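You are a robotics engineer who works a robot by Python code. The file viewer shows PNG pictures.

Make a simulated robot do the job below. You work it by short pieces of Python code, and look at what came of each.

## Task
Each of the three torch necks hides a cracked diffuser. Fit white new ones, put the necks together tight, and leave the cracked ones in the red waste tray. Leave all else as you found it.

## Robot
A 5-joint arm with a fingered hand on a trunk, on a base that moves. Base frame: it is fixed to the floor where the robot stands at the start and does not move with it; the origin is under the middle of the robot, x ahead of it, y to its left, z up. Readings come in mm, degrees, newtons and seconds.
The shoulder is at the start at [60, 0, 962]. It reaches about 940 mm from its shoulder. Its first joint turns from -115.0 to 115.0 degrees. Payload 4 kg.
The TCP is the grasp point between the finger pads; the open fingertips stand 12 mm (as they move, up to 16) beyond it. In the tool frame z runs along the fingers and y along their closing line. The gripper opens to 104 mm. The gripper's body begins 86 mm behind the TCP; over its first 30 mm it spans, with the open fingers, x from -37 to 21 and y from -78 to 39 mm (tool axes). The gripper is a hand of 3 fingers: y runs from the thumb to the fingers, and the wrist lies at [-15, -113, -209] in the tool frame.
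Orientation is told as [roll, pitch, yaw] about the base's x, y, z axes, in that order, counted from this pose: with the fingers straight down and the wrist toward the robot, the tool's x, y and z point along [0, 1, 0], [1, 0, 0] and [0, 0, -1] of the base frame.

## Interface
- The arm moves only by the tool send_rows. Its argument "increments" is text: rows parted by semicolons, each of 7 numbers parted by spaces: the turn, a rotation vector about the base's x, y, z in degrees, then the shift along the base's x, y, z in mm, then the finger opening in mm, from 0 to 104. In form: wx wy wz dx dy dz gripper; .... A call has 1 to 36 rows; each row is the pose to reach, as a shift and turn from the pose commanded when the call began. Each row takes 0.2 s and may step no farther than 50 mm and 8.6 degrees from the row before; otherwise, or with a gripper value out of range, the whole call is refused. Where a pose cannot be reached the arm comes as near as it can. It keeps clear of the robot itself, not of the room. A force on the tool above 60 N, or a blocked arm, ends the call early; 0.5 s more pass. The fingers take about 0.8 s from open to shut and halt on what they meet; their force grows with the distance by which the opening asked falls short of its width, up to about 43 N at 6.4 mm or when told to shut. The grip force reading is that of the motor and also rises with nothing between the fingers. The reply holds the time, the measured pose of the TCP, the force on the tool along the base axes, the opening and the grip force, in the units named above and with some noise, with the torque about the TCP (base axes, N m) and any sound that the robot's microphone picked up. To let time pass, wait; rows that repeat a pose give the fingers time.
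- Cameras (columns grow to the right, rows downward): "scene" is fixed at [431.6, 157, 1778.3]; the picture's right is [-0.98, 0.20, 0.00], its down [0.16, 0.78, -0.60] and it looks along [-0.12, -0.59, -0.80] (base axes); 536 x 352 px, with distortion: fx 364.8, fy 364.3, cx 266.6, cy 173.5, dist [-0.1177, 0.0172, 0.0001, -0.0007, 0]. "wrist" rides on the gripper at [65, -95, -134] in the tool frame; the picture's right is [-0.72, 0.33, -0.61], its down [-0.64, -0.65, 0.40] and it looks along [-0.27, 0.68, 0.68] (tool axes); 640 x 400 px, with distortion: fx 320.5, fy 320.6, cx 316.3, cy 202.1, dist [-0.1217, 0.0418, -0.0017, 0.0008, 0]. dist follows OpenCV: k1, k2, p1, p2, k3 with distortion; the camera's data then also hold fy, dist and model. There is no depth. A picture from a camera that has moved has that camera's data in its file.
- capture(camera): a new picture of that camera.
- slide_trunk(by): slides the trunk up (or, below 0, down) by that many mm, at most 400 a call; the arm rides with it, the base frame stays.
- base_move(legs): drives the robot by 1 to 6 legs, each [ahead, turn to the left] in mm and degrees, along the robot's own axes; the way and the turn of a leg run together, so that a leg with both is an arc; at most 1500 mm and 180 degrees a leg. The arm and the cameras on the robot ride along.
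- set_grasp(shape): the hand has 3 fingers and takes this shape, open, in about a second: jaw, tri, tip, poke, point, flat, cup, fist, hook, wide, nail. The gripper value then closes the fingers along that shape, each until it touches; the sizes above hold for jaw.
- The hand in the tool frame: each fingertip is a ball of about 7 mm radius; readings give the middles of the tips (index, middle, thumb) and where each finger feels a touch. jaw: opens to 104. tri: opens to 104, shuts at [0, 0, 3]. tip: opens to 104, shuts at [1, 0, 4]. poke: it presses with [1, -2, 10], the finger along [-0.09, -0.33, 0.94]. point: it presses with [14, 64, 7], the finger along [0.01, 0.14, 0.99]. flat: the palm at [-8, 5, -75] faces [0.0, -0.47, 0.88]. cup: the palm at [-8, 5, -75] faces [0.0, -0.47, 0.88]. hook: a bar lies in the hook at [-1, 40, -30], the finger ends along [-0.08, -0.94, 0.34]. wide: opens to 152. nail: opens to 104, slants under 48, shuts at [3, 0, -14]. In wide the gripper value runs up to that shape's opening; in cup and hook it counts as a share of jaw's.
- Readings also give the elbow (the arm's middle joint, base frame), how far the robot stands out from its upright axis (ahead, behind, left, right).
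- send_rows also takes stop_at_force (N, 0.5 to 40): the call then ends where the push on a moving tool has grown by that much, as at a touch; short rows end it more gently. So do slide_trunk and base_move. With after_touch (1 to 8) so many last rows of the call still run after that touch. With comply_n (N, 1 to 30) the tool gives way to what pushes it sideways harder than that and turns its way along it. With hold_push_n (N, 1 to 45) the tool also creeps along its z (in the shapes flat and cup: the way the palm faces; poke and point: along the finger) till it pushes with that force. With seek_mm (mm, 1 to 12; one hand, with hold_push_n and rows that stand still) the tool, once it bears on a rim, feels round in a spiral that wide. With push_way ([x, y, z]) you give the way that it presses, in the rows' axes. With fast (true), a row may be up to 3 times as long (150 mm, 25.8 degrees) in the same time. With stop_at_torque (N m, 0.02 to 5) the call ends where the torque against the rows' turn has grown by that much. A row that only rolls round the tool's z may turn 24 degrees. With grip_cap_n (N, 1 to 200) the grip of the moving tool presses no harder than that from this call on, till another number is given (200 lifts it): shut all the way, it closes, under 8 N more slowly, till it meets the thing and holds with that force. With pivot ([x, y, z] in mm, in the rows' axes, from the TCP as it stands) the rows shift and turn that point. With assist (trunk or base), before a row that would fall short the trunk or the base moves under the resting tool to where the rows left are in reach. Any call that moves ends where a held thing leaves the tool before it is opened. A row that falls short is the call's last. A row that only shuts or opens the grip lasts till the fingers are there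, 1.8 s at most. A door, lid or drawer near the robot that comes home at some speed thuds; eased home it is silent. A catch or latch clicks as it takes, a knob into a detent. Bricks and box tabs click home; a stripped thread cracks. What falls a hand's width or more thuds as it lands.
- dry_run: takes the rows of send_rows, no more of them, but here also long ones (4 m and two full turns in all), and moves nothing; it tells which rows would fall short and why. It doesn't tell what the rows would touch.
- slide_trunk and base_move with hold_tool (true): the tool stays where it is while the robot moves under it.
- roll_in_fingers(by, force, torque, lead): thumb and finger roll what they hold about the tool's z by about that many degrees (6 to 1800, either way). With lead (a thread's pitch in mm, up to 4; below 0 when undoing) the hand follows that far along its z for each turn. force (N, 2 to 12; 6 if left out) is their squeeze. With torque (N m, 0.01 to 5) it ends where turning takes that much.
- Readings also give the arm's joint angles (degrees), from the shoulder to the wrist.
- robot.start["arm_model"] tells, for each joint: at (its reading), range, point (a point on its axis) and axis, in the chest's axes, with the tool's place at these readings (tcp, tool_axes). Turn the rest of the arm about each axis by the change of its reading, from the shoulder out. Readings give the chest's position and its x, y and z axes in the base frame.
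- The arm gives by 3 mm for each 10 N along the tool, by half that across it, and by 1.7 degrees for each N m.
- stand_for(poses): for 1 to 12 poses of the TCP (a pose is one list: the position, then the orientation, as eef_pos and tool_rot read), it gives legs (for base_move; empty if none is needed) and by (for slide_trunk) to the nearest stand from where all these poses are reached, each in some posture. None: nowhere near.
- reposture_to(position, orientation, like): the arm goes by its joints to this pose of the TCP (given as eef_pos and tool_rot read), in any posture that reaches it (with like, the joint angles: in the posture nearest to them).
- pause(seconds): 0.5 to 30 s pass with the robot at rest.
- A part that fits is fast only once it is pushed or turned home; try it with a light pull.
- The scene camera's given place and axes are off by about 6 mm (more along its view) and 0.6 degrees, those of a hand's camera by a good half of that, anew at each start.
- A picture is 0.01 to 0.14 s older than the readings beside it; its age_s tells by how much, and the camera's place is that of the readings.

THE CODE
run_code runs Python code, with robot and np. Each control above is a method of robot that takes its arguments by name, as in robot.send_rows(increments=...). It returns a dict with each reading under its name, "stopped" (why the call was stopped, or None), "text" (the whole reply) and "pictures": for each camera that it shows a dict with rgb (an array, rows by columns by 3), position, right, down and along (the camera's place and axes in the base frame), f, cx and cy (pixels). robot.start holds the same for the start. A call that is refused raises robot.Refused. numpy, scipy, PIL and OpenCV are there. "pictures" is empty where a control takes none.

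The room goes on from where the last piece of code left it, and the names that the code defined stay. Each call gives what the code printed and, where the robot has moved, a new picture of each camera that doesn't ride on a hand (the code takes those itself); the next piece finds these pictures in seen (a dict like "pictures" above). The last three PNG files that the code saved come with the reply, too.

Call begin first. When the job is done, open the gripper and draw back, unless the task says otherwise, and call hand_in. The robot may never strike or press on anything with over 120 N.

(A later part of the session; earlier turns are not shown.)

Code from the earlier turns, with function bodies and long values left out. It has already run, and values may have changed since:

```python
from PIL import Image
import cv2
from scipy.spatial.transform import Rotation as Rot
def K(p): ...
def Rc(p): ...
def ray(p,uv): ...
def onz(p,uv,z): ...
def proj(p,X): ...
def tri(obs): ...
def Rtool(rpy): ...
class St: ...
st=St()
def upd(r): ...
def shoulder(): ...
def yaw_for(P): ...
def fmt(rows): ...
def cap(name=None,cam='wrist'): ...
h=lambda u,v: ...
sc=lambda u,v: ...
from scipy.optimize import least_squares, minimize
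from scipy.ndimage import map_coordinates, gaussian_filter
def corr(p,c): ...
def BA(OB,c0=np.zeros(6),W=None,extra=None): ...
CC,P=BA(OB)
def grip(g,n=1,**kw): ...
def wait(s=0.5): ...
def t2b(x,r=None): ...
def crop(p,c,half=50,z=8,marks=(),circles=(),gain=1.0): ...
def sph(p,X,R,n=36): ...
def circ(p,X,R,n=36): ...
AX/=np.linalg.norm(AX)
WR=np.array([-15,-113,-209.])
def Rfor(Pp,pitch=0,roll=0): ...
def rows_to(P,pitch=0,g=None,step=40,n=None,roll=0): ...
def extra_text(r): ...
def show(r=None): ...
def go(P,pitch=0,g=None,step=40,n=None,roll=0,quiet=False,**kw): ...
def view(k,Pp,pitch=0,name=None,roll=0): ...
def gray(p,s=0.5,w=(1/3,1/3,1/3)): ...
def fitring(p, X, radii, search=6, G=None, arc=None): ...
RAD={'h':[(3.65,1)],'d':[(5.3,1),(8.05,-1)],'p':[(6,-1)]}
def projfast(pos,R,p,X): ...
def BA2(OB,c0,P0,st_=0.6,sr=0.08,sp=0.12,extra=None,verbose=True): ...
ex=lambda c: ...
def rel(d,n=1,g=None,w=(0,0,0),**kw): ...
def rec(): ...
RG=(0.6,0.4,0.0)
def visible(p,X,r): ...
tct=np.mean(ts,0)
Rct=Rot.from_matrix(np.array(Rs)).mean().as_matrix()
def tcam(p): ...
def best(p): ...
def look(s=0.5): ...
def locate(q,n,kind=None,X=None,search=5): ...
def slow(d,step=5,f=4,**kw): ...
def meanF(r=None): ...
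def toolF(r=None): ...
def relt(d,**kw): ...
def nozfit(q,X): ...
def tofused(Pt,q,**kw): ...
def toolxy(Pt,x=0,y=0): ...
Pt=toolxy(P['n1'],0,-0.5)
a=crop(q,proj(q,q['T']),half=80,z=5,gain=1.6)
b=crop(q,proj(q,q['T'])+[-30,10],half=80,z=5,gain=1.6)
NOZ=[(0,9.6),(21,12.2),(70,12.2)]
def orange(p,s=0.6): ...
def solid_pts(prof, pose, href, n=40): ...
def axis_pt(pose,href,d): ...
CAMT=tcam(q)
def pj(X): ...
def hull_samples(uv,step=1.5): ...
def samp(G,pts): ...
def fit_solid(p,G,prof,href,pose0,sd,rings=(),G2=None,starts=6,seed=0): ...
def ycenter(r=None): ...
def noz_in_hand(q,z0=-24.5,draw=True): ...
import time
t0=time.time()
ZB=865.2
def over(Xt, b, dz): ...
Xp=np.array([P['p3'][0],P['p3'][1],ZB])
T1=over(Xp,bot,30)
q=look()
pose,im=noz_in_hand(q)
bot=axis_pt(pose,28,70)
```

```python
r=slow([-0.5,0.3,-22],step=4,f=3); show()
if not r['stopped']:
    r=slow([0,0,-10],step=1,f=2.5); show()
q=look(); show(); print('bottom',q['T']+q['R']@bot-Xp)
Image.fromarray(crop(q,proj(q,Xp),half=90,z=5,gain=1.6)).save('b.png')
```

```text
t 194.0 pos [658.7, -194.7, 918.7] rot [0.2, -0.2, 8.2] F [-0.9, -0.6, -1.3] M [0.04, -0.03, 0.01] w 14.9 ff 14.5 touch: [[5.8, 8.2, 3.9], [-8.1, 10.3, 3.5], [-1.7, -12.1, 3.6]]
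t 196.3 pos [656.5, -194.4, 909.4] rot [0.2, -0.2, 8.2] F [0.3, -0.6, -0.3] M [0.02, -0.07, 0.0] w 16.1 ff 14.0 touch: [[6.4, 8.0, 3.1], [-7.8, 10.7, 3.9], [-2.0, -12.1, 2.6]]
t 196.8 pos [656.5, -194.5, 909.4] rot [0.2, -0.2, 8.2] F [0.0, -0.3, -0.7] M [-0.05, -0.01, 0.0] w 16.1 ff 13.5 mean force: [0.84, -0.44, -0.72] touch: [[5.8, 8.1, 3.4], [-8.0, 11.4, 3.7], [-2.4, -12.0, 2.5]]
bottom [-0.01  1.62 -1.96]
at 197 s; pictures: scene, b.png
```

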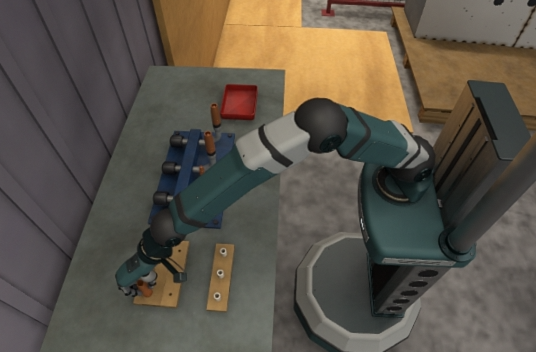

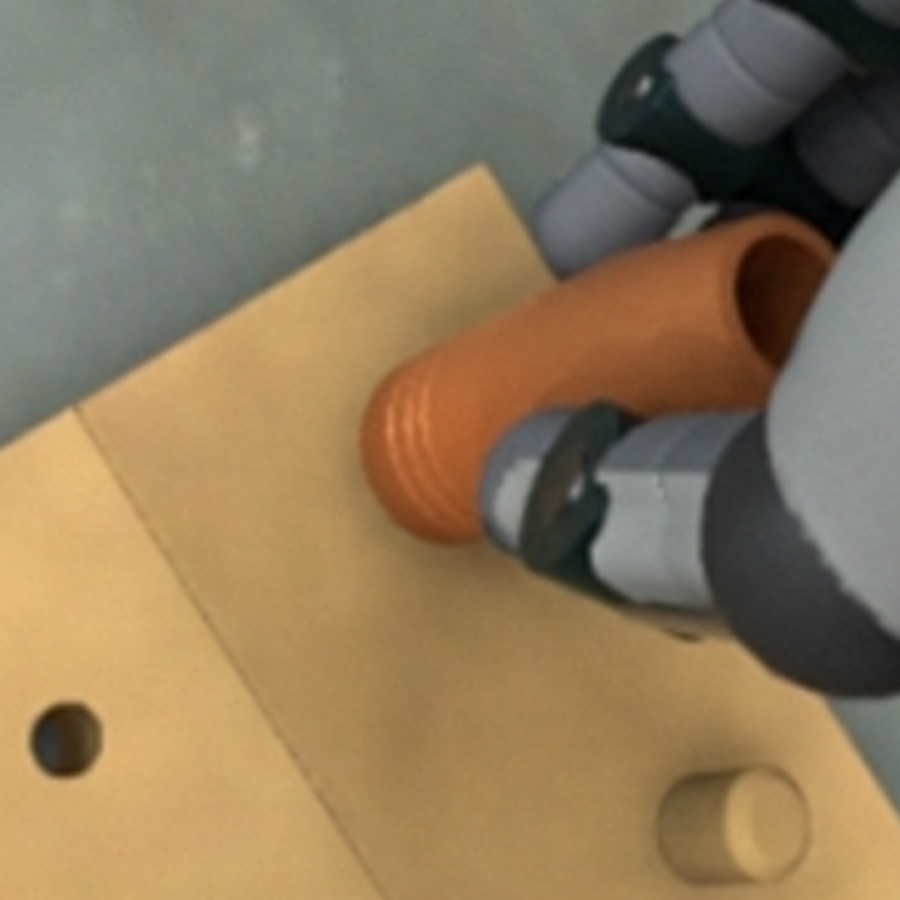

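```python
r=slow([0,0,-4],step=0.7,f=2.5); show(); q=look(); show(); print('bottom',q['T']+q['R']@bot-Xp)
if meanF()[2]>0.3:
    grip(44); show(); r=slow([0,0,50],step=8,f=4); show()
    q=look(); Xn=Xp+[0,0,70]; X,s=locate(q,'n',X=Xn,search=8); print(X,s)
    Image.fromarray(crop(q,proj(q,Xp+[0,0,40]),half=90,z=5,gain=1.6,circles=[(circ(q,X,7.3),(0,255,0)),(circ(q,X-[0,0,70],12.2),(0,255,0))])).save('b.png')
```

```text
t 198.0 pos [657.0, -194.6, 908.9] rot [0.1, -0.2, 8.2] F [0.0, 0.8, 0.9] M [-0.07, -0.01, -0.02] w 16.1 ff 14.2 touch: [[5.9, 8.1, 2.6], [-7.6, 11.5, 3.9], [-1.5, -12.2, 3.0]] stopped in row 3: the force on the tool changed by as much as was asked; the commanded pose now lies on the row's line, as far along as the tool got
t 198.5 pos [657.0, -194.6, 909.0] rot [0.1, -0.2, 8.2] F [0.4, 0.3, 0.5] M [-0.01, -0.02, -0.01] w 16.1 ff 13.9 mean force: [0.17, 0.11, 0.72] touch: [[5.3, 8.0, 3.1], [-8.0, 10.6, 4.0], [-1.8, -12.0, 2.6]]
bottom [ 0.45  1.43 -2.37]
t 199.7 pos [658.2, -195.1, 905.9] rot [0.2, -0.2, 8.2] F [0.0, 0.1, 0.5] M [0.01, 0.0, -0.02] w 43.2 ff 0.0 mean force: [0.38, 0.19, 0.42]
t 202.2 pos [657.6, -195.2, 957.9] rot [0.2, -0.2, 8.2] F [-0.3, -0.4, 0.5] M [0.03, -0.01, -0.02] w 43.6 ff 0.1
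[ 656.76 -197.33  935.2 ] 3.5747599343919547
at 203 s; pictures: scene, b.png
```

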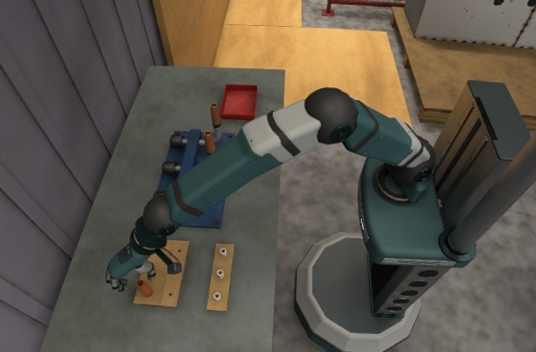

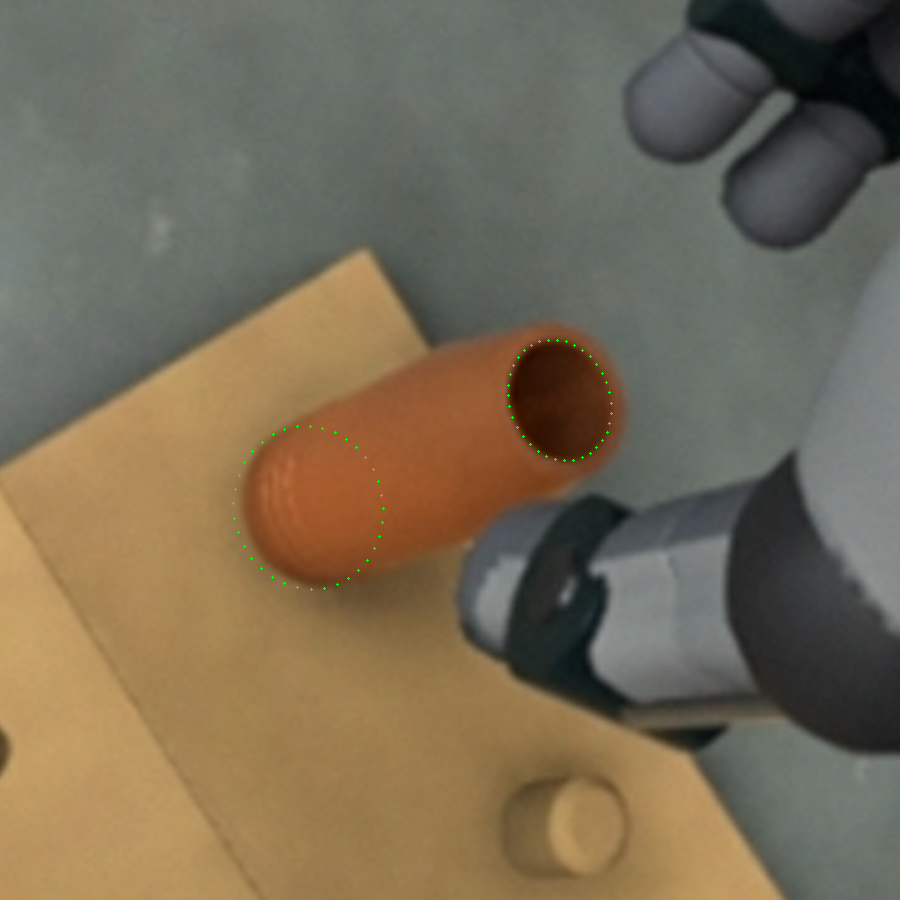

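```python
go([640,-220,1100]); upd(robot.set_grasp(shape='tip')); st.g=104
go([450,-440,1100]); q1=look()
go([400,-470,1090]); go([385,-470,1030]); q2=look()
go([400,-470,1100]); go([465,-500,1100],pitch=15); q3=look()
N1=P['n1'].copy()
def prof_overlay(q,X,L,half=50,z=8,zc=1010):
    cs=[(circ(q,[X[0],X[1],zz],r),(0,255,0)) for zz,r in L]
    return crop(q,proj(q,[X[0],X[1],zc]),half=half,z=z,circles=cs,gain=1.8)
Image.fromarray(prof_overlay(q1,N1,[],half=45,z=10)).save('a.png')
Image.fromarray(prof_overlay(q2,N1,[],half=60,z=9)).save('b.png')
Image.fromarray(prof_overlay(q3,N1,[],half=35,z=12)).save('c.png')
```

```text
t 204.0 pos [640.7, -220.2, 1099.0] rot [0.0, -0.1, 6.6] F [-0.5, -0.3, -0.1] M [0.03, 0.0, -0.04] w 43.6 ff 0.1
t 207.2 pos [446.8, -438.2, 1102.2] rot [0.0, 0.2, -16.8] F [-0.3, 0.1, -0.1] M [0.02, 0.0, -0.01] w 98.5 ff 0.1
t 208.6 pos [402.9, -469.9, 1090.3] rot [0.0, -0.4, -22.1] F [-0.5, 0.0, 0.3] M [0.01, -0.01, 0.0] w 98.5 ff 0.1
t 209.5 pos [384.3, -470.0, 1027.4] rot [0.1, 0.1, -23.1] F [0.4, -0.8, -0.8] M [0.03, -0.01, -0.03] w 98.5 ff 0.0
t 210.8 pos [399.5, -470.1, 1101.1] rot [-0.1, 0.2, -22.3] F [0.5, 0.1, 0.4] M [0.02, -0.01, -0.01] w 98.5 ff 0.1
t 211.8 pos [464.1, -500.6, 1101.8] rot [-0.1, 15.1, -22.4] F [-0.5, 0.5, 1.2] M [-0.01, 0.01, -0.02] w 98.5 ff 0.1
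at 212 s; pictures: scene, a.png, b.png, c.png
```

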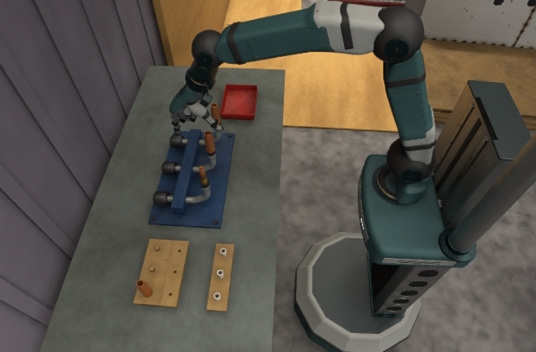

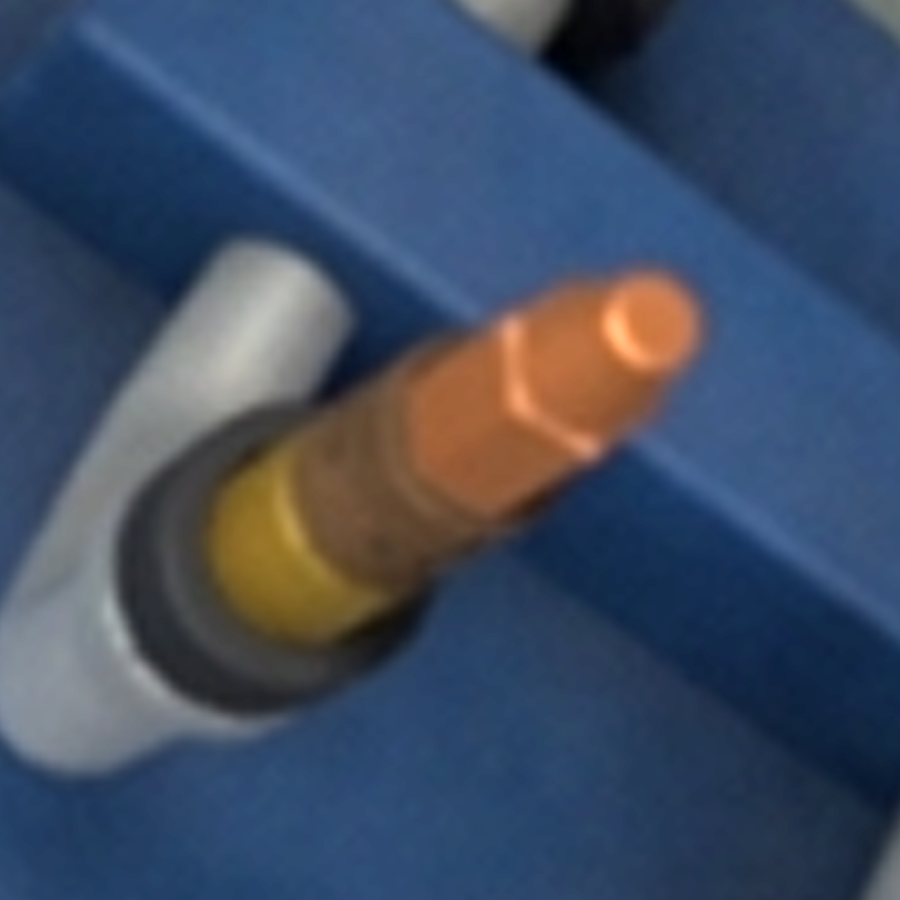

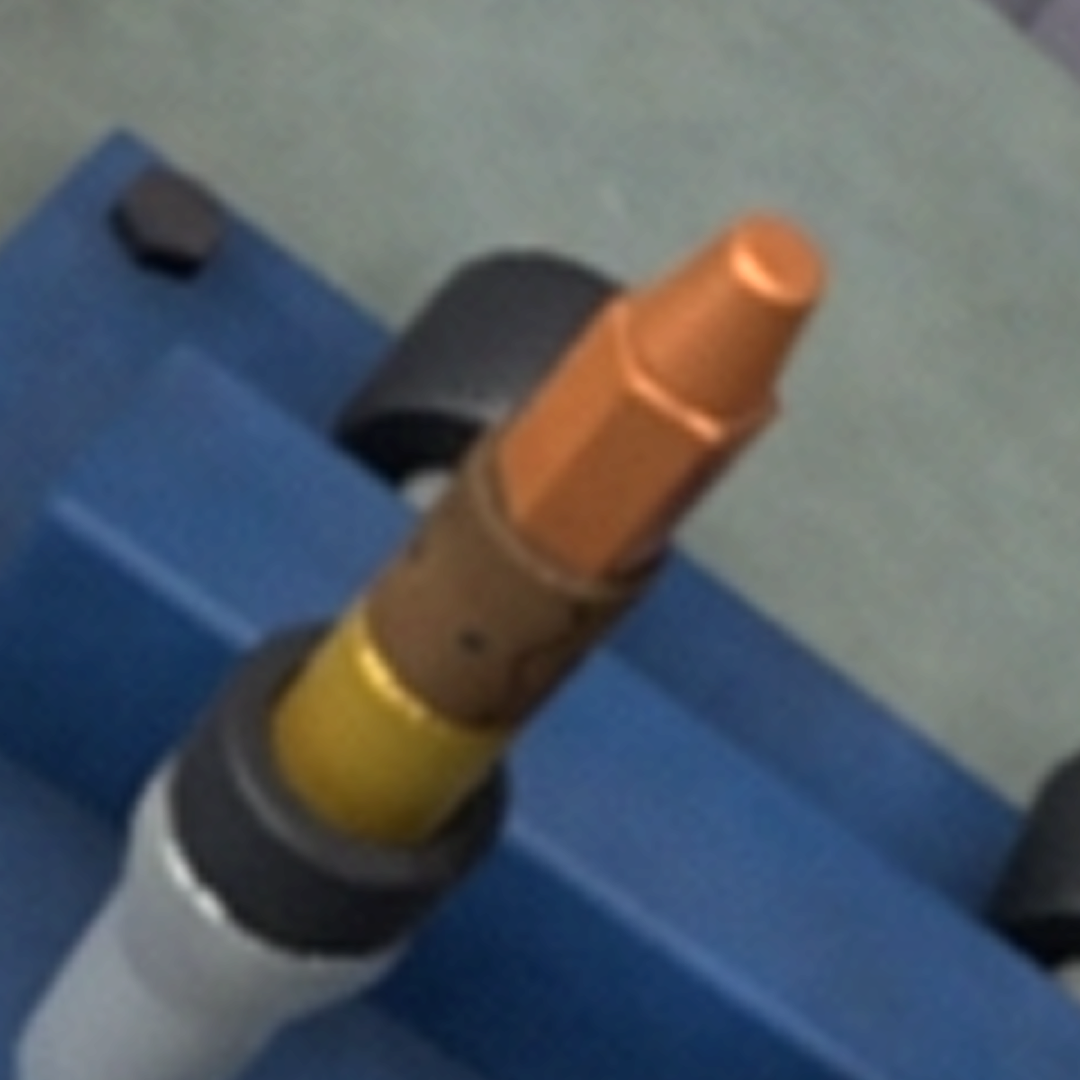

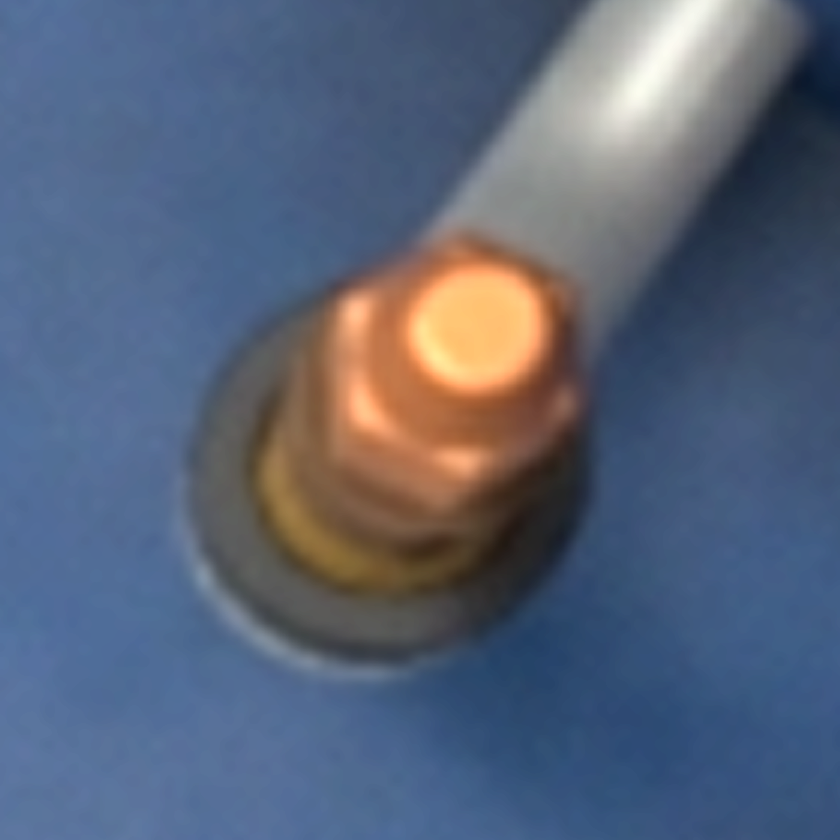

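```python
def uncrop(q,c,half,z,uv): 
    c=np.round(np.array(c)); return np.array(uv)/z+c-half
def z_on_axis(q,uv,X,r):
    o,d=ray(q,uv); u=np.r_[o[:2]-X[:2],0]; u/=np.linalg.norm(u); A=np.r_[X[:2],0]+u*r
    t=((A-o)[:2]@d[:2])/(d[:2]@d[:2]); Y=o+t*d; return Y[2],np.cross(d[:2]/np.linalg.norm(d[:2]),(Y-A)[:2])
RAD['t']=[(3.1,-1)]
ob=[]
for q,c,half,z,uv in [(q1,proj(q1,[*N1[:2],1010]),45,10,(656,321)),(q2,proj(q2,[*N1[:2],1010]),60,9,(778,260)),(q3,proj(q3,[*N1[:2],1010]),35,12,(478,325))]:
    ob.append((q,uncrop(q,c,half,z,uv)))
print(tri(ob))
c=proj(q2,[*N1[:2],1010])
for n,uv,r in [('top',(778,260),0),('hextop',(660,402),6.3),('hexbot',(545,555),6.3),('diftop',(530,575),8),('difbot',(420,697),8),('brassbot',(325,812),8.5),('collar',(285,858),12.3)]:
    print(n,z_on_axis(q2,uncrop(q2,c,60,9,uv),N1,r))
L=[(1044.5,3.1),(1032,5.3),(1032,7),(1014,8),(996,8),(980.4,8.5),(980.4,12.3)]
Image.fromarray(prof_overlay(q2,N1,L,half=60,z=9)).save('b.png')
Image.fromarray(prof_overlay(q1,N1,L,half=45,z=10)).save('a.png')
```

```text
(array([ 472.76, -427.51, 1043.07]), [0.23, 0.06, 0.22])
top (np.float64(1043.6383032238189), array(-0.))
hextop (np.float64(1033.0713027456156), array(-0.03))
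hexbot (np.float64(1015.1966880113897), array(-0.65))
diftop (np.float64(1014.392393594706), array(-0.72))
difbot (np.float64(997.0052021911404), array(-0.19))
brassbot (np.float64(979.9167176048794), array(-0.1))
collar (np.float64(976.9979599321966), array(0.07))
at 212 s; pictures: b.png, a.png
```

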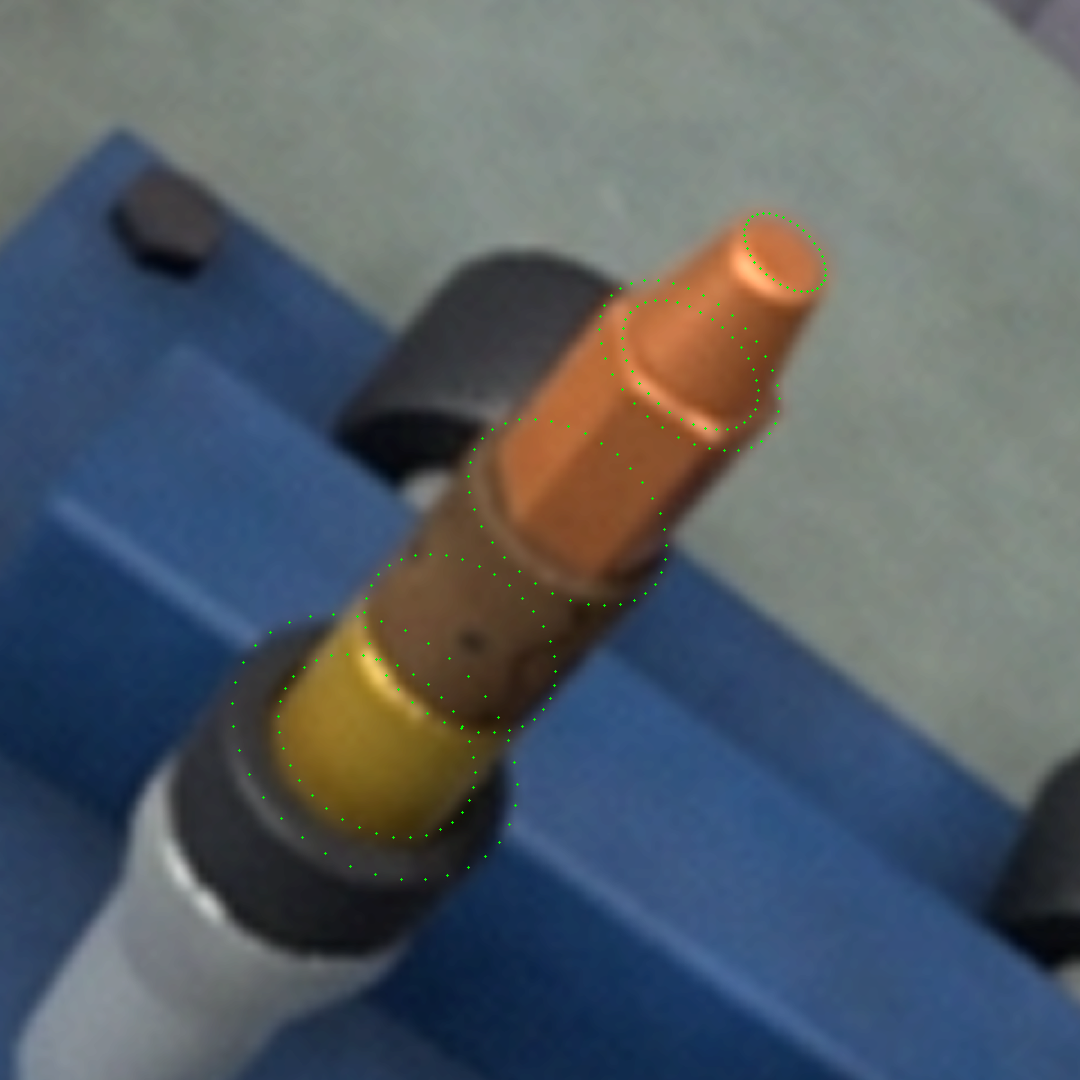

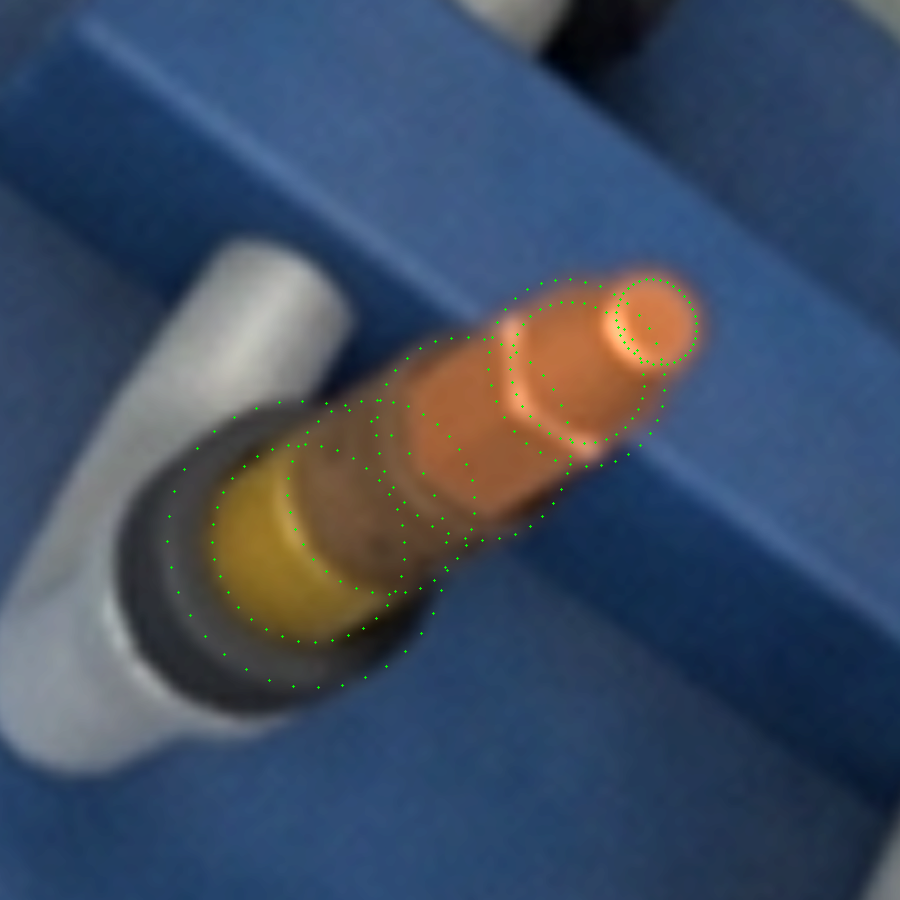

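```python
ZT=1043.8
RAD['t']=[(3.4,-1)]
TIPP=[(0,3.2),(12,5.3),(12.01,6.6),(30,6.6)]
def tiptop(q,X):
    # centre of the tip's top face, from the far half of its outline against the background
    o=q['position']; a0=np.arctan2(X[1]-o[1],X[0]-o[0]); arc=a0+np.linspace(-1.75,1.75,36)
    uv,s=fitring(q,X,RAD['t'],search=6,G=orange(q,0.5),arc=arc); return onz(q,uv,X[2]),s
def overlay_neck(q,X,half=60,z=8,L=None):
    L=L or [(ZT,3.4),(1032,6.9),(1014,8),(996,8),(979.5,8.8)]
    return prof_overlay(q,X,L,half=half,z=z,zc=1020)
go([N1[0],N1[1],1075],g=28); q=look(); X,s=tiptop(q,np.r_[N1[:2],ZT]); print(X,s,q['T'])
tofused([X[0],X[1],1027.5],q,step=6,stop_at_force=4); q=look(); show()
X,s=tiptop(q,np.r_[N1[:2],ZT]); print(X,s,q['T'],q['R'].T@(X-q['T']),st.r['fingertips'])
Image.fromarray(overlay_neck(q,X)).save('a.png')
```

```text
t 213.5 pos [473.1, -427.3, 1075.4] rot [0.0, -0.1, -14.7] F [-0.5, 0.1, 0.0] M [-0.02, 0.02, 0.0] w 33.8 ff 7.0
[ 472.97 -427.33 1043.8 ] 4.475825636664693 [ 473.6  -426.27 1075.36]
t 216.8 pos [473.1, -427.7, 1025.9] rot [0.1, 0.0, -14.8] F [-0.9, 0.4, 0.0] M [0.01, -0.02, -0.02] w 30.8 ff 0.1 mean force: [0.33, -0.15, -0.11]
[ 473.4  -428.68 1043.8 ] 3.992818666123117 [ 473.11 -427.86 1025.59] [ -0.68   0.49 -18.21] [[0.3, 20.8, 4.7], [-9.3, -3.8, -46.3], [-0.5, -21.4, 3.4]]
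at 217 s; pictures: scene, a.png
```

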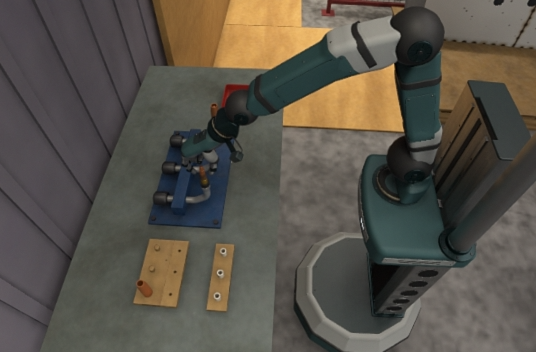

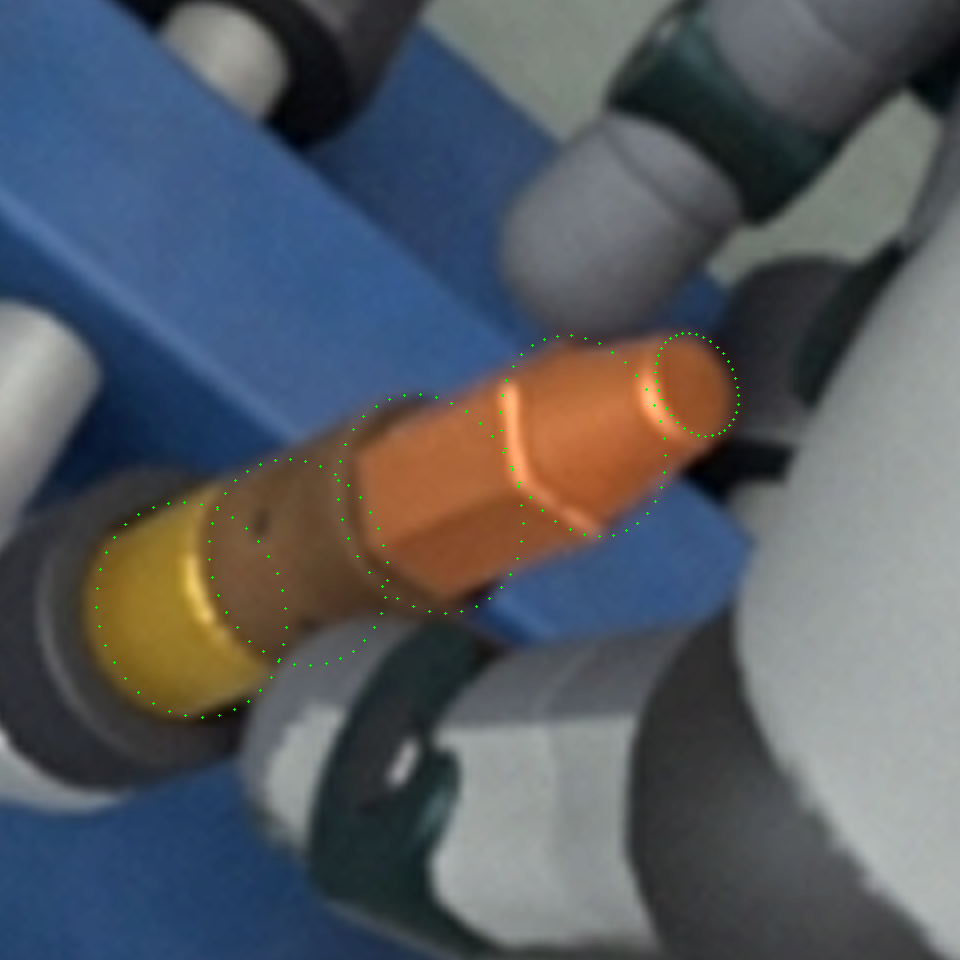

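```python
rel([0,0,1.5]); grip(0,grip_cap_n=7); q=look(); show(); print(toolF(),st.r['fingertips'])
a=overlay_neck(q,X,L=[(ZT,3.4)],half=45)
r=upd(robot.roll_in_fingers(by=-90,force=8,lead=-1.0)); print(r['text'])
q=look(); b=overlay_neck(q,X,L=[(ZT,3.4)],half=45)
Image.fromarray(np.hstack([a,b])).save('a.png')
```

```text
t 219.6 pos [473.4, -427.2, 1026.4] rot [0.1, 0.0, -14.7] F [-0.7, -0.3, 0.3] M [0.01, 0.01, 0.0] w 10.0 ff 7.1 mean force: [-0.1, -0.41, 0.31] touch: [[0.0, 6.2, 3.5], -, [0.7, -5.8, 2.7]]
[-0.42  0.01 -0.31] [[0.9, 9.7, 4.1], [-7.8, -2.8, -54.3], [-0.6, -11.8, 3.8]]
t: 222.2
eef_pos: [473.3, -427.3, 1026.3]
tool_rot: [0.1, 0.0, -14.8]
force: [-1.1, 0.2, 0.5]
mean force: [-0.64, -0.41, 0.02]
moment: [0.01, 0.02, 0.0]
grip_width: 10.5
finger_force: 8.7
shape: tip
fingertips: [[0.9, 9.7, 4.1], [-9.2, -2.1, -59.1], [-0.6, -11.8, 3.8]]
touch: [[0.1, 6.2, 3.9], -, [1.3, -6.4, 3.0]]
joint angles: [-1.1, 9.6, 0.0, 117.5, 0.0, 15.9, 0.1]
elbow: [62.0, -333.2, 1420.1]
trunk travel left (down, up): [-605.0, 385.0]
robot x, y, heading: [-88.3, -297.1, -15.8]
stands out: [615.0, 286.0, 326.0, 326.0]
chest position: [-85.3, -295.9, 1090.8]
chest axes: [[0.9617, -0.2741, 0.0], [0.2741, 0.9617, 0.0], [0.0, 0.0, 1.0]]
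fingers rolled: 0.0
strokes: 0
stopped: the wrist has no room to roll
at 223 s; pictures: scene, a.png
```

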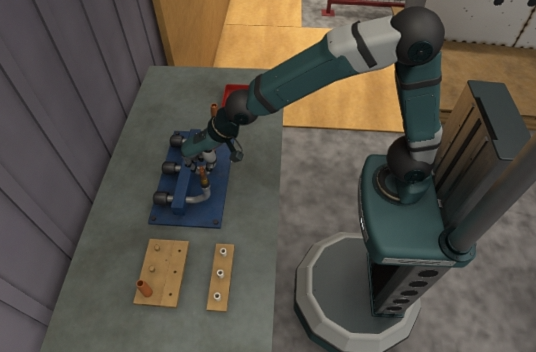

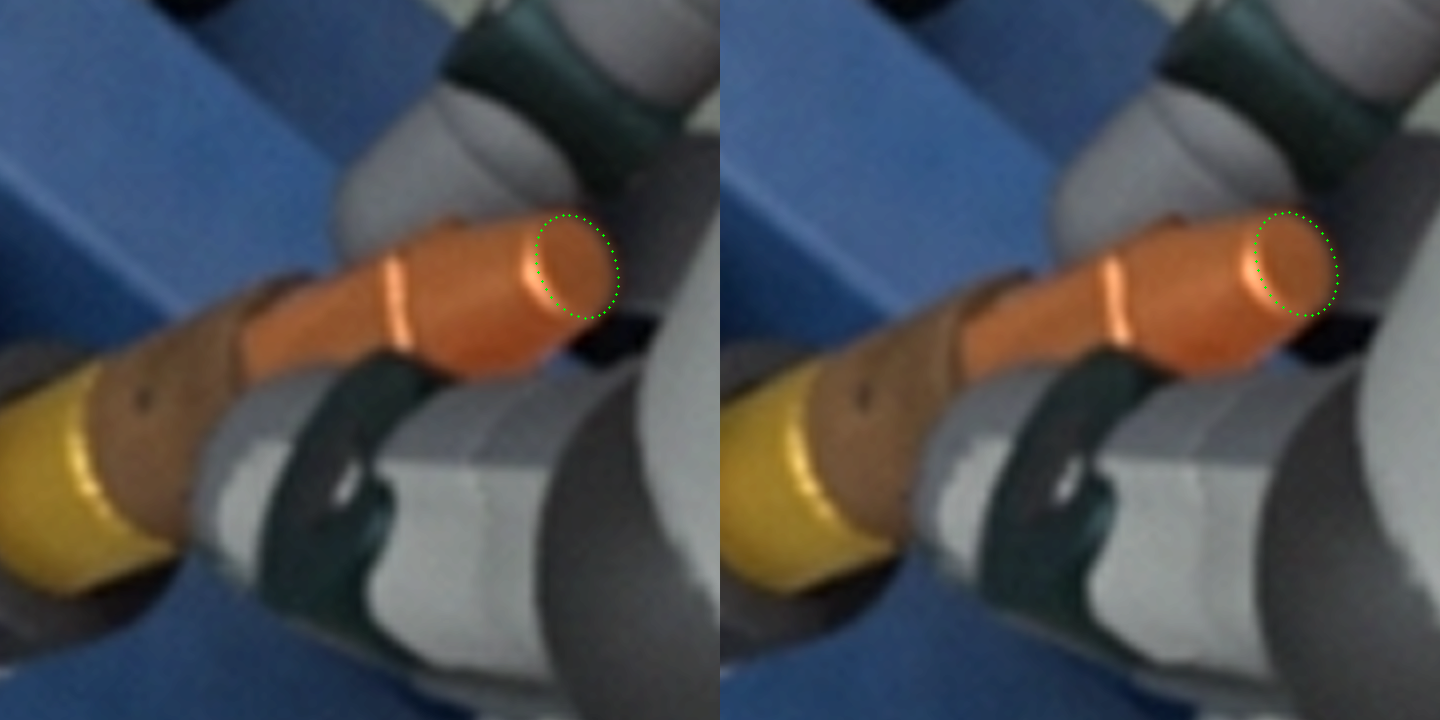

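```python
try:
    r=upd(robot.roll_in_fingers(by=-40,force=8)); print(r['text'])
except robot.Refused as e: print('refused',e)
q=look(); b=overlay_neck(q,X,L=[(ZT,3.4)],half=45)
Image.fromarray(np.hstack([a,b])).save('a.png')
```

```text
t: 227.7
eef_pos: [472.1, -427.2, 1027.5]
tool_rot: [0.1, 0.0, -14.7]
force: [0.2, -0.3, 0.1]
moment: [-0.02, 0.02, 0.01]
grip_width: 19.7
finger_force: 0.2
shape: tip
fingertips: [[3.3, 14.9, 4.9], [-9.6, -2.5, -50.1], [-2.1, -15.9, 3.1]]
joint angles: [-1.2, 9.6, 0.0, 117.4, 0.0, 16.0, 0.1]
elbow: [64.9, -334.0, 1419.1]
trunk travel left (down, up): [-605.0, 385.0]
robot x, y, heading: [-88.3, -297.1, -15.8]
stands out: [615.0, 286.0, 326.0, 326.0]
chest position: [-85.3, -295.8, 1090.8]
chest axes: [[0.9617, -0.2741, 0.0], [0.2741, 0.9617, -0.0001], [0.0, 0.0001, 1.0]]
fingers rolled: -21.0
strokes: 2
stopped: it turns too hard, or the strokes slip, at about 0.06 N m
at 228 s; pictures: scene, a.png
```

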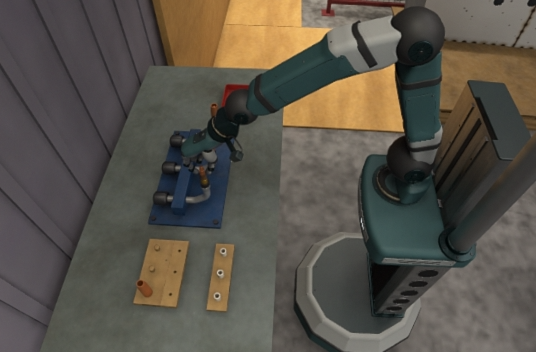

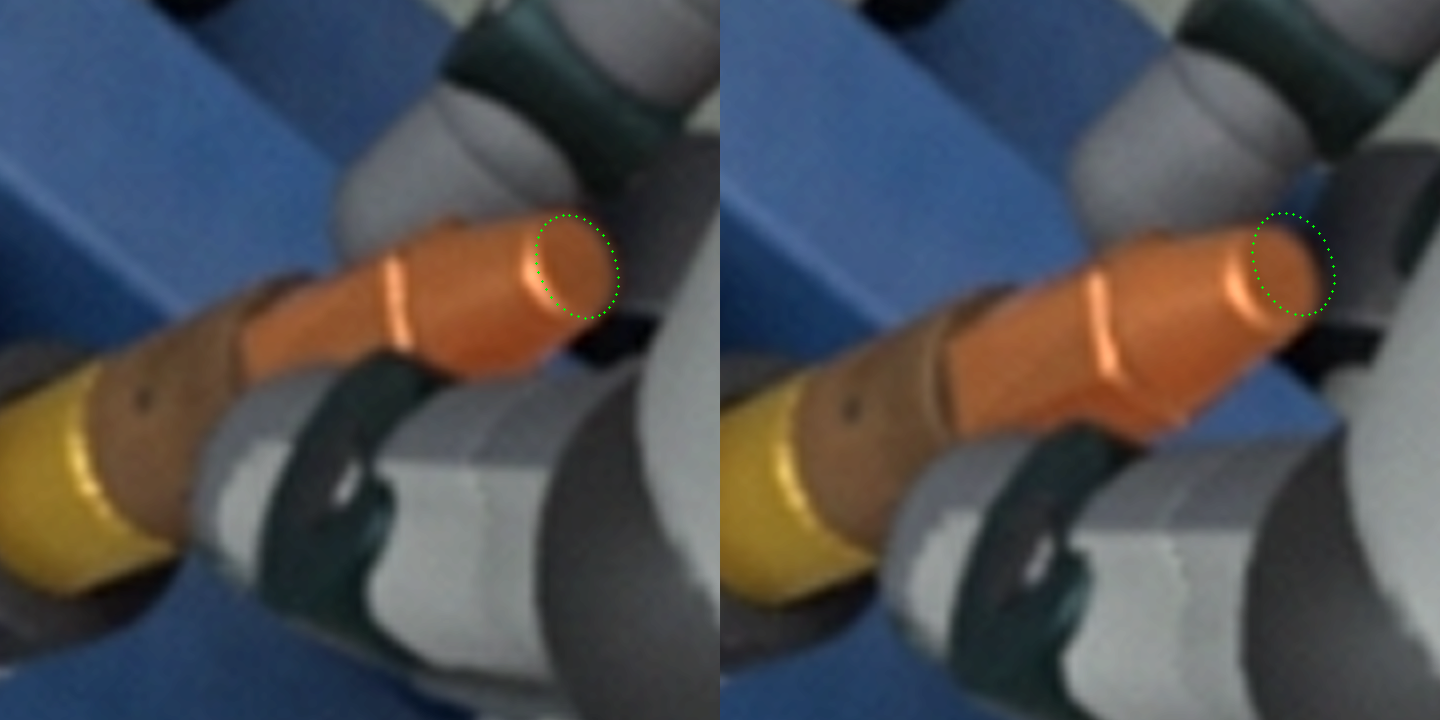

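```python
r=upd(robot.roll_in_fingers(by=-40,force=12)); show()
q=look(); b=overlay_neck(q,X,L=[(ZT,3.4)],half=45)
Image.fromarray(np.hstack([a,b])).save('a.png')
```

```text
t 235.5 pos [472.1, -427.2, 1027.4] rot [0.1, 0.0, -14.7] F [0.5, -0.3, 0.4] M [0.01, -0.01, 0.02] w 18.1 ff 0.1 mean force: [-0.27, -0.11, 0.1] fingers rolled: -20.0 strokes: 2 stopped: it turns too hard, or the strokes slip, at about 0.07 N m
at 236 s; pictures: scene, a.png
```

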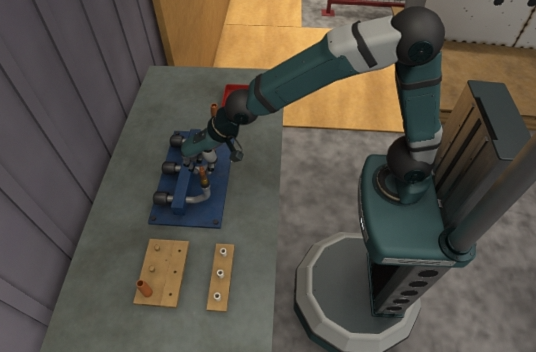

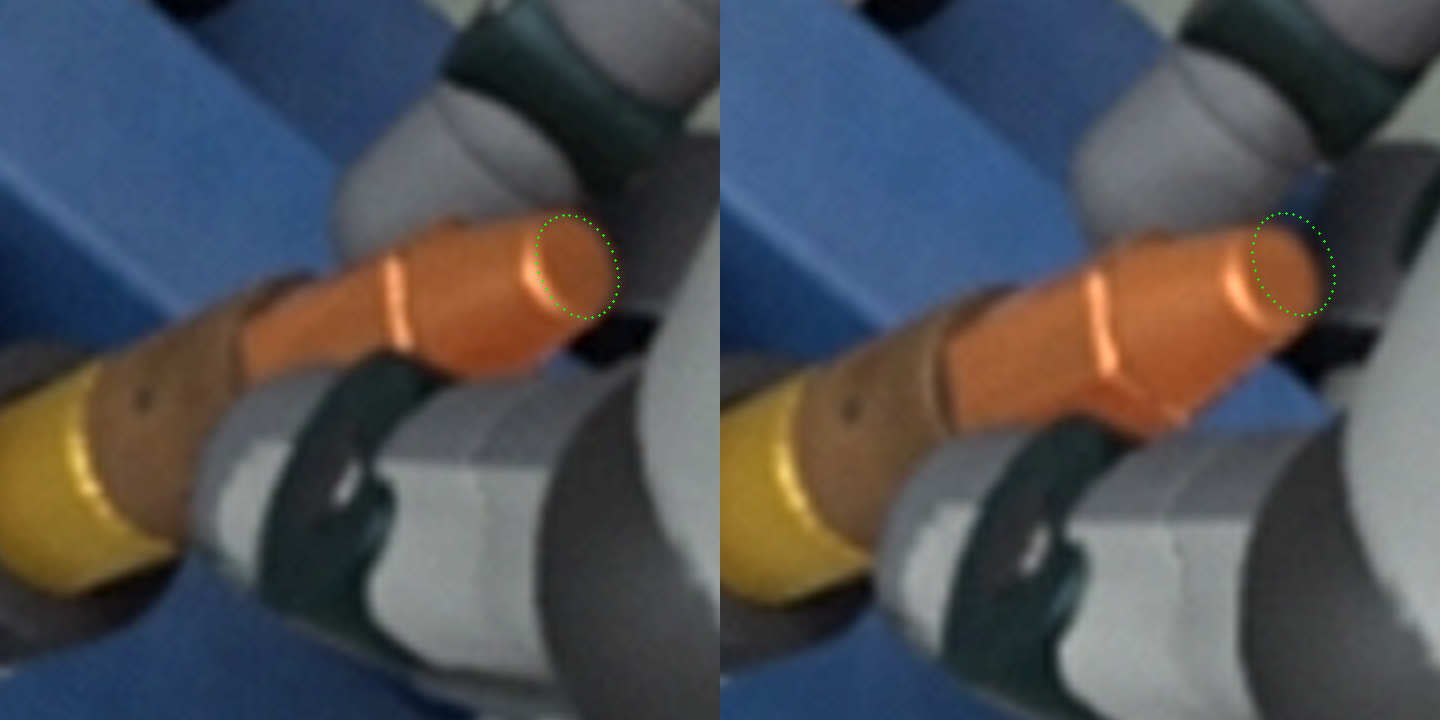

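```python
from scipy.optimize import brentq
GP=np.array([0,-0.5,3.5])
def pose_az(G,theta,gp=None):
    gp=GP if gp is None else gp
    def f(b):
        R=Rtool([b,0,theta]); W=G-R@gp+R@WR-shoulder(); a=R@AX
        return (W[0]*a[1]-W[1]*a[0])/np.hypot(W[0],W[1])
    b=brentq(f,-60,60); R=Rtool([b,0,theta]); return G-R@gp,R,b
def rows_az(G0,th0,G1,th1,n,g):
    T0,Ra,_=pose_az(G0,th0); rows=[]
    for i in range(1,n+1):
        s=i/n; T,R,b=pose_az(G0+(G1-G0)*s,th0+(th1-th0)*s)
        rows.append(list(Rot.from_matrix(R@Ra.T).as_rotvec(degrees=True))+list(T-T0)+[g])
    return rows
G=np.array([472.5,-427.4,1023.5]); th0=yaw_for(G); print(th0)
for a in (-30,-20,-10,0,10,20,30): print(a,pose_az(G,th0+a)[2])
print(robot.dry_run(increments=fmt(rows_az(G,th0,G,th0+30,10,20)))['text'])
print(robot.dry_run(increments=fmt(rows_az(G,th0,G,th0-30,10,20)))['text'])
def hexpts(X,z,phi,R=6.8):
    t=np.radians(phi+30+60*np.arange(6)); return np.c_[X[0]+R*np.cos(t),X[1]+R*np.sin(t),np.full(6,z)]
grip(30); q=look(); RAD['t']=[(3.8,-1)]; ZT=1043.4
X,s=tiptop(q,np.r_[N1[:2],ZT]); print(X,q['R'].T@(X-q['T']))
def hexdraw(q,X,phi,dz=0,half=40,z=11):
    a=hexpts(X,1032+dz,phi); b=hexpts(X,1014+dz,phi); cs=[]
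    for i in range(6):
        cs.append((proj(q,np.linspace(a[i],a[(i+1)%6],8)),(0,255,0))); cs.append((proj(q,np.linspace(a[i],b[i],12)),(0,255,255)))
    cs.append((circ(q,[X[0],X[1],ZT+dz],3.8),(0,255,0)))
    return crop(q,proj(q,[X[0],X[1],1028+dz]),half=half,z=z,circles=cs,gain=1.8)
Image.fromarray(hexdraw(q,X,th0)).save('a.png')
```

```text
-14.642019284842922
-30 23.447820501361768
-20 14.566469751696781
-10 7.000022327633797
0 -4.4058019197347175e-16
10 -6.952351484839834
20 -14.352608768716898
30 -22.853874937167568
every row is in reach
fingertips at the last pose, as now bent (base frame): [[487.0, -423.0, 1023.0], [466.0, -417.0, 1074.0], [457.0, -431.0, 1024.0]]
every row is in reach
fingertips at the last pose, as now bent (base frame): [[483.0, -438.0, 1023.0], [450.0, -446.0, 1066.0], [461.0, -417.0, 1024.0]]
[ 472.02 -428.25 1043.4 ] [ -1.1   -0.03 -16.48]
at 237 s; pictures: scene, a.png
```

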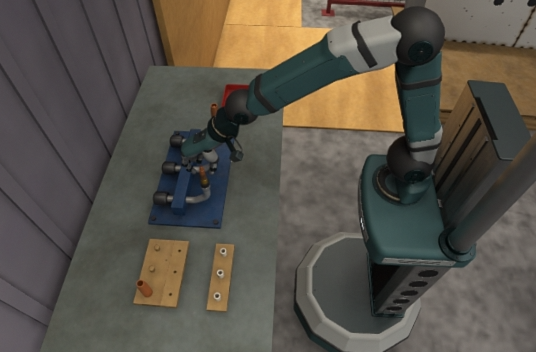

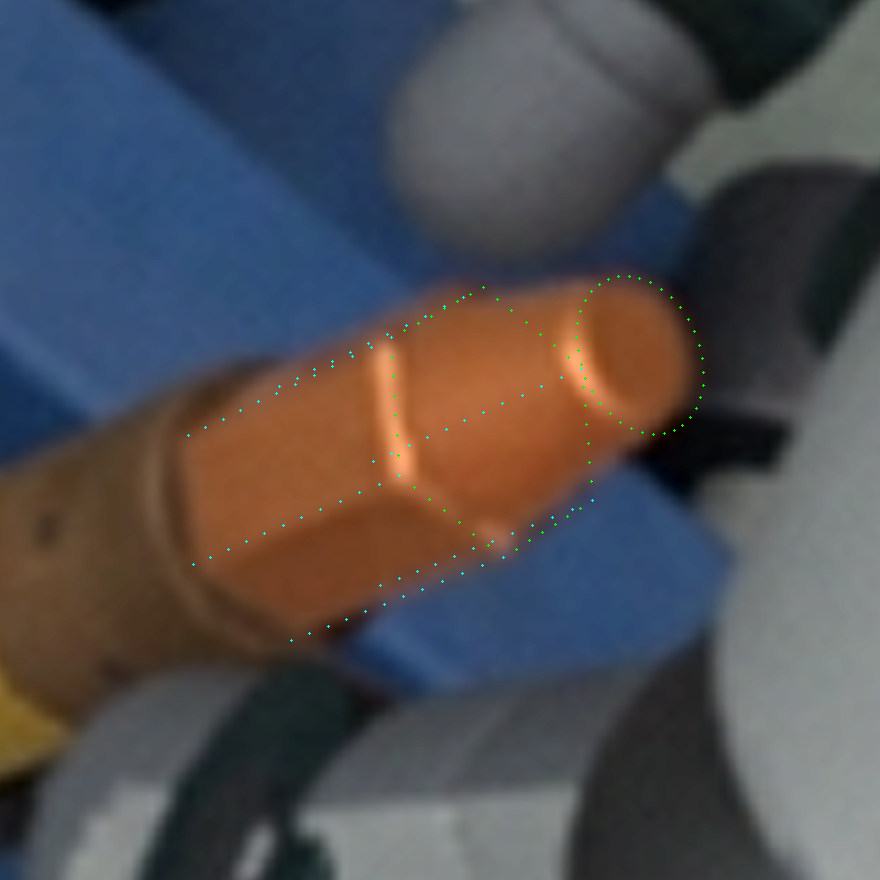

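```python
relt([-0.7,0,0]); grip(0,grip_cap_n=32); r=wait(); show(); print(toolF(),r['fingertips'])
th=th0
for i in range(5):
    r=upd(robot.send_rows(increments=fmt(rows_az(G,th,G,th+5,3,0)),stop_at_force=15)); th+=5
    if r['stopped']: show(); break
    r=wait(); print(round(th-th0),r['tool_rot'],'F',meanF(),'M',r['moment'],r['grip_width'],r['finger_force'],r['fingertips'][0],r['fingertips'][2],extra_text(r)[2:])
    if np.linalg.norm(meanF())>12: break
q=look(); Image.fromarray(hexdraw(q,X,th0)).save('a.png')
```

```text
t 240.0 pos [471.7, -428.1, 1028.6] rot [0.0, -0.1, -14.8] F [-0.4, 0.0, -0.7] M [-0.01, -0.07, 0.04] w 6.9 ff 32.2 mean force: [-0.65, -0.67, -0.72] touch: [[0.8, 7.3, 3.9], -, [-0.6, -4.7, 2.0]]
[-0.81 -0.46  0.72] [[0.6, 9.4, 4.1], [-9.0, -3.3, -55.7], [0.5, -9.5, 2.2]]
5 [-3.4, -0.4, -10.0] F [-0.66 -2.24 -0.24] M [0.04, -0.02, -0.06] 7.0 31.9 [1.2, 9.7, 3.4] [0.8, -9.6, 1.8] []
10 [-6.7, 0.0, -4.8] F [-1.2  -3.92  0.39] M [0.04, -0.1, -0.07] 7.0 31.2 [1.2, 9.7, 3.4] [1.8, -9.3, 1.2] []
15 [-10.5, 0.2, 0.2] F [-2.1  -6.78  0.86] M [0.07, -0.02, -0.08] 6.1 31.8 [1.3, 10.2, 4.1] [1.6, -8.9, 2.0] []
20 [-14.2, -0.2, 4.9] F [-1.62 -5.59  0.14] M [0.08, -0.03, -0.12] 5.5 32.1 [1.3, 10.2, 4.1] [2.9, -10.0, 2.3] []
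25 [-18.4, -0.1, 9.9] F [-2.03 -4.47  0.22] M [0.06, -0.05, -0.18] 5.5 31.5 [1.3, 10.2, 4.1] [3.0, -9.7, 1.9] []
at 248 s; pictures: scene, a.png
```

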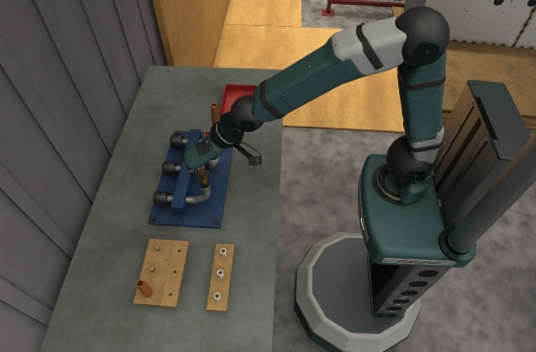

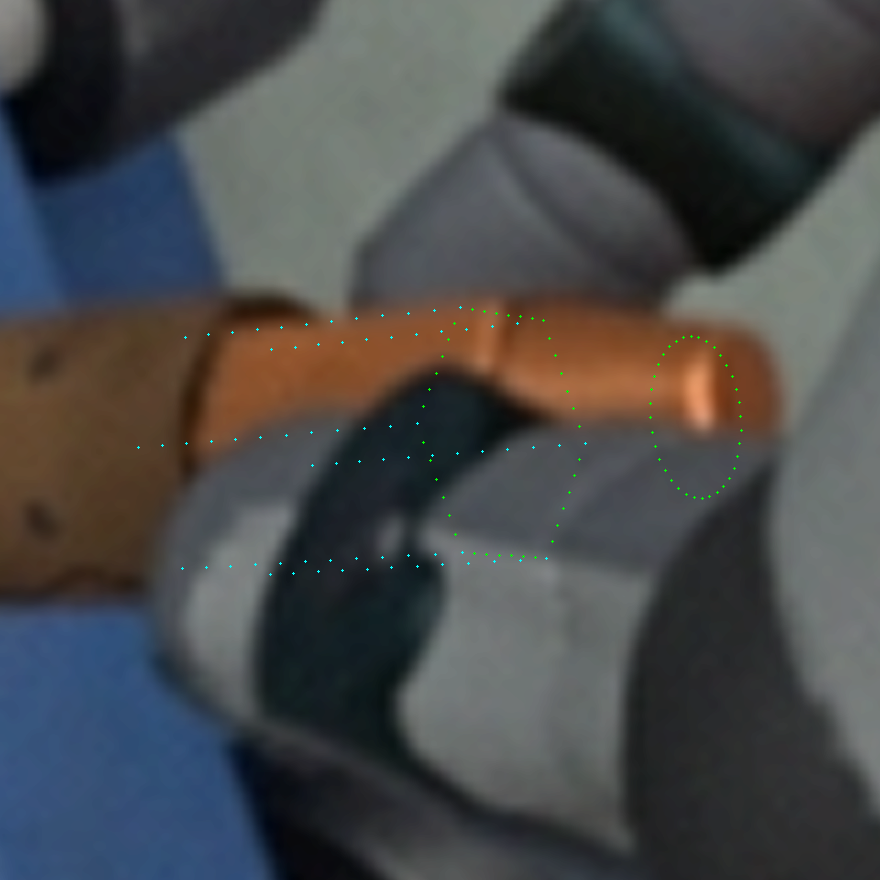

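```python
grip(28); show()
r=upd(robot.send_rows(increments=fmt(rows_az(G,th,G,th0,6,28)),stop_at_force=6)); th=th0
q=look(); show(); X,s=tiptop(q,np.r_[N1[:2],ZT]); print(X,q['R'].T@(X-q['T']))
Image.fromarray(hexdraw(q,X,th0)).save('a.png')
```

```text
t 249.9 pos [471.9, -427.7, 1029.1] rot [-18.4, -0.1, 9.9] F [0.2, 0.4, -0.3] M [0.01, 0.0, 0.0] w 30.0 ff 0.1 mean force: [-0.14, -0.61, 0.29]
t 252.1 pos [471.4, -428.4, 1027.9] rot [-0.2, -0.2, -14.6] F [0.1, -0.1, -0.3] M [0.03, -0.01, -0.02] w 30.5 ff 0.1 mean force: [0.31, -0.06, -0.43]
[ 472.87 -429.62 1043.4 ] [ -1.16   1.45 -15.75]
at 252 s; pictures: scene, a.png
```

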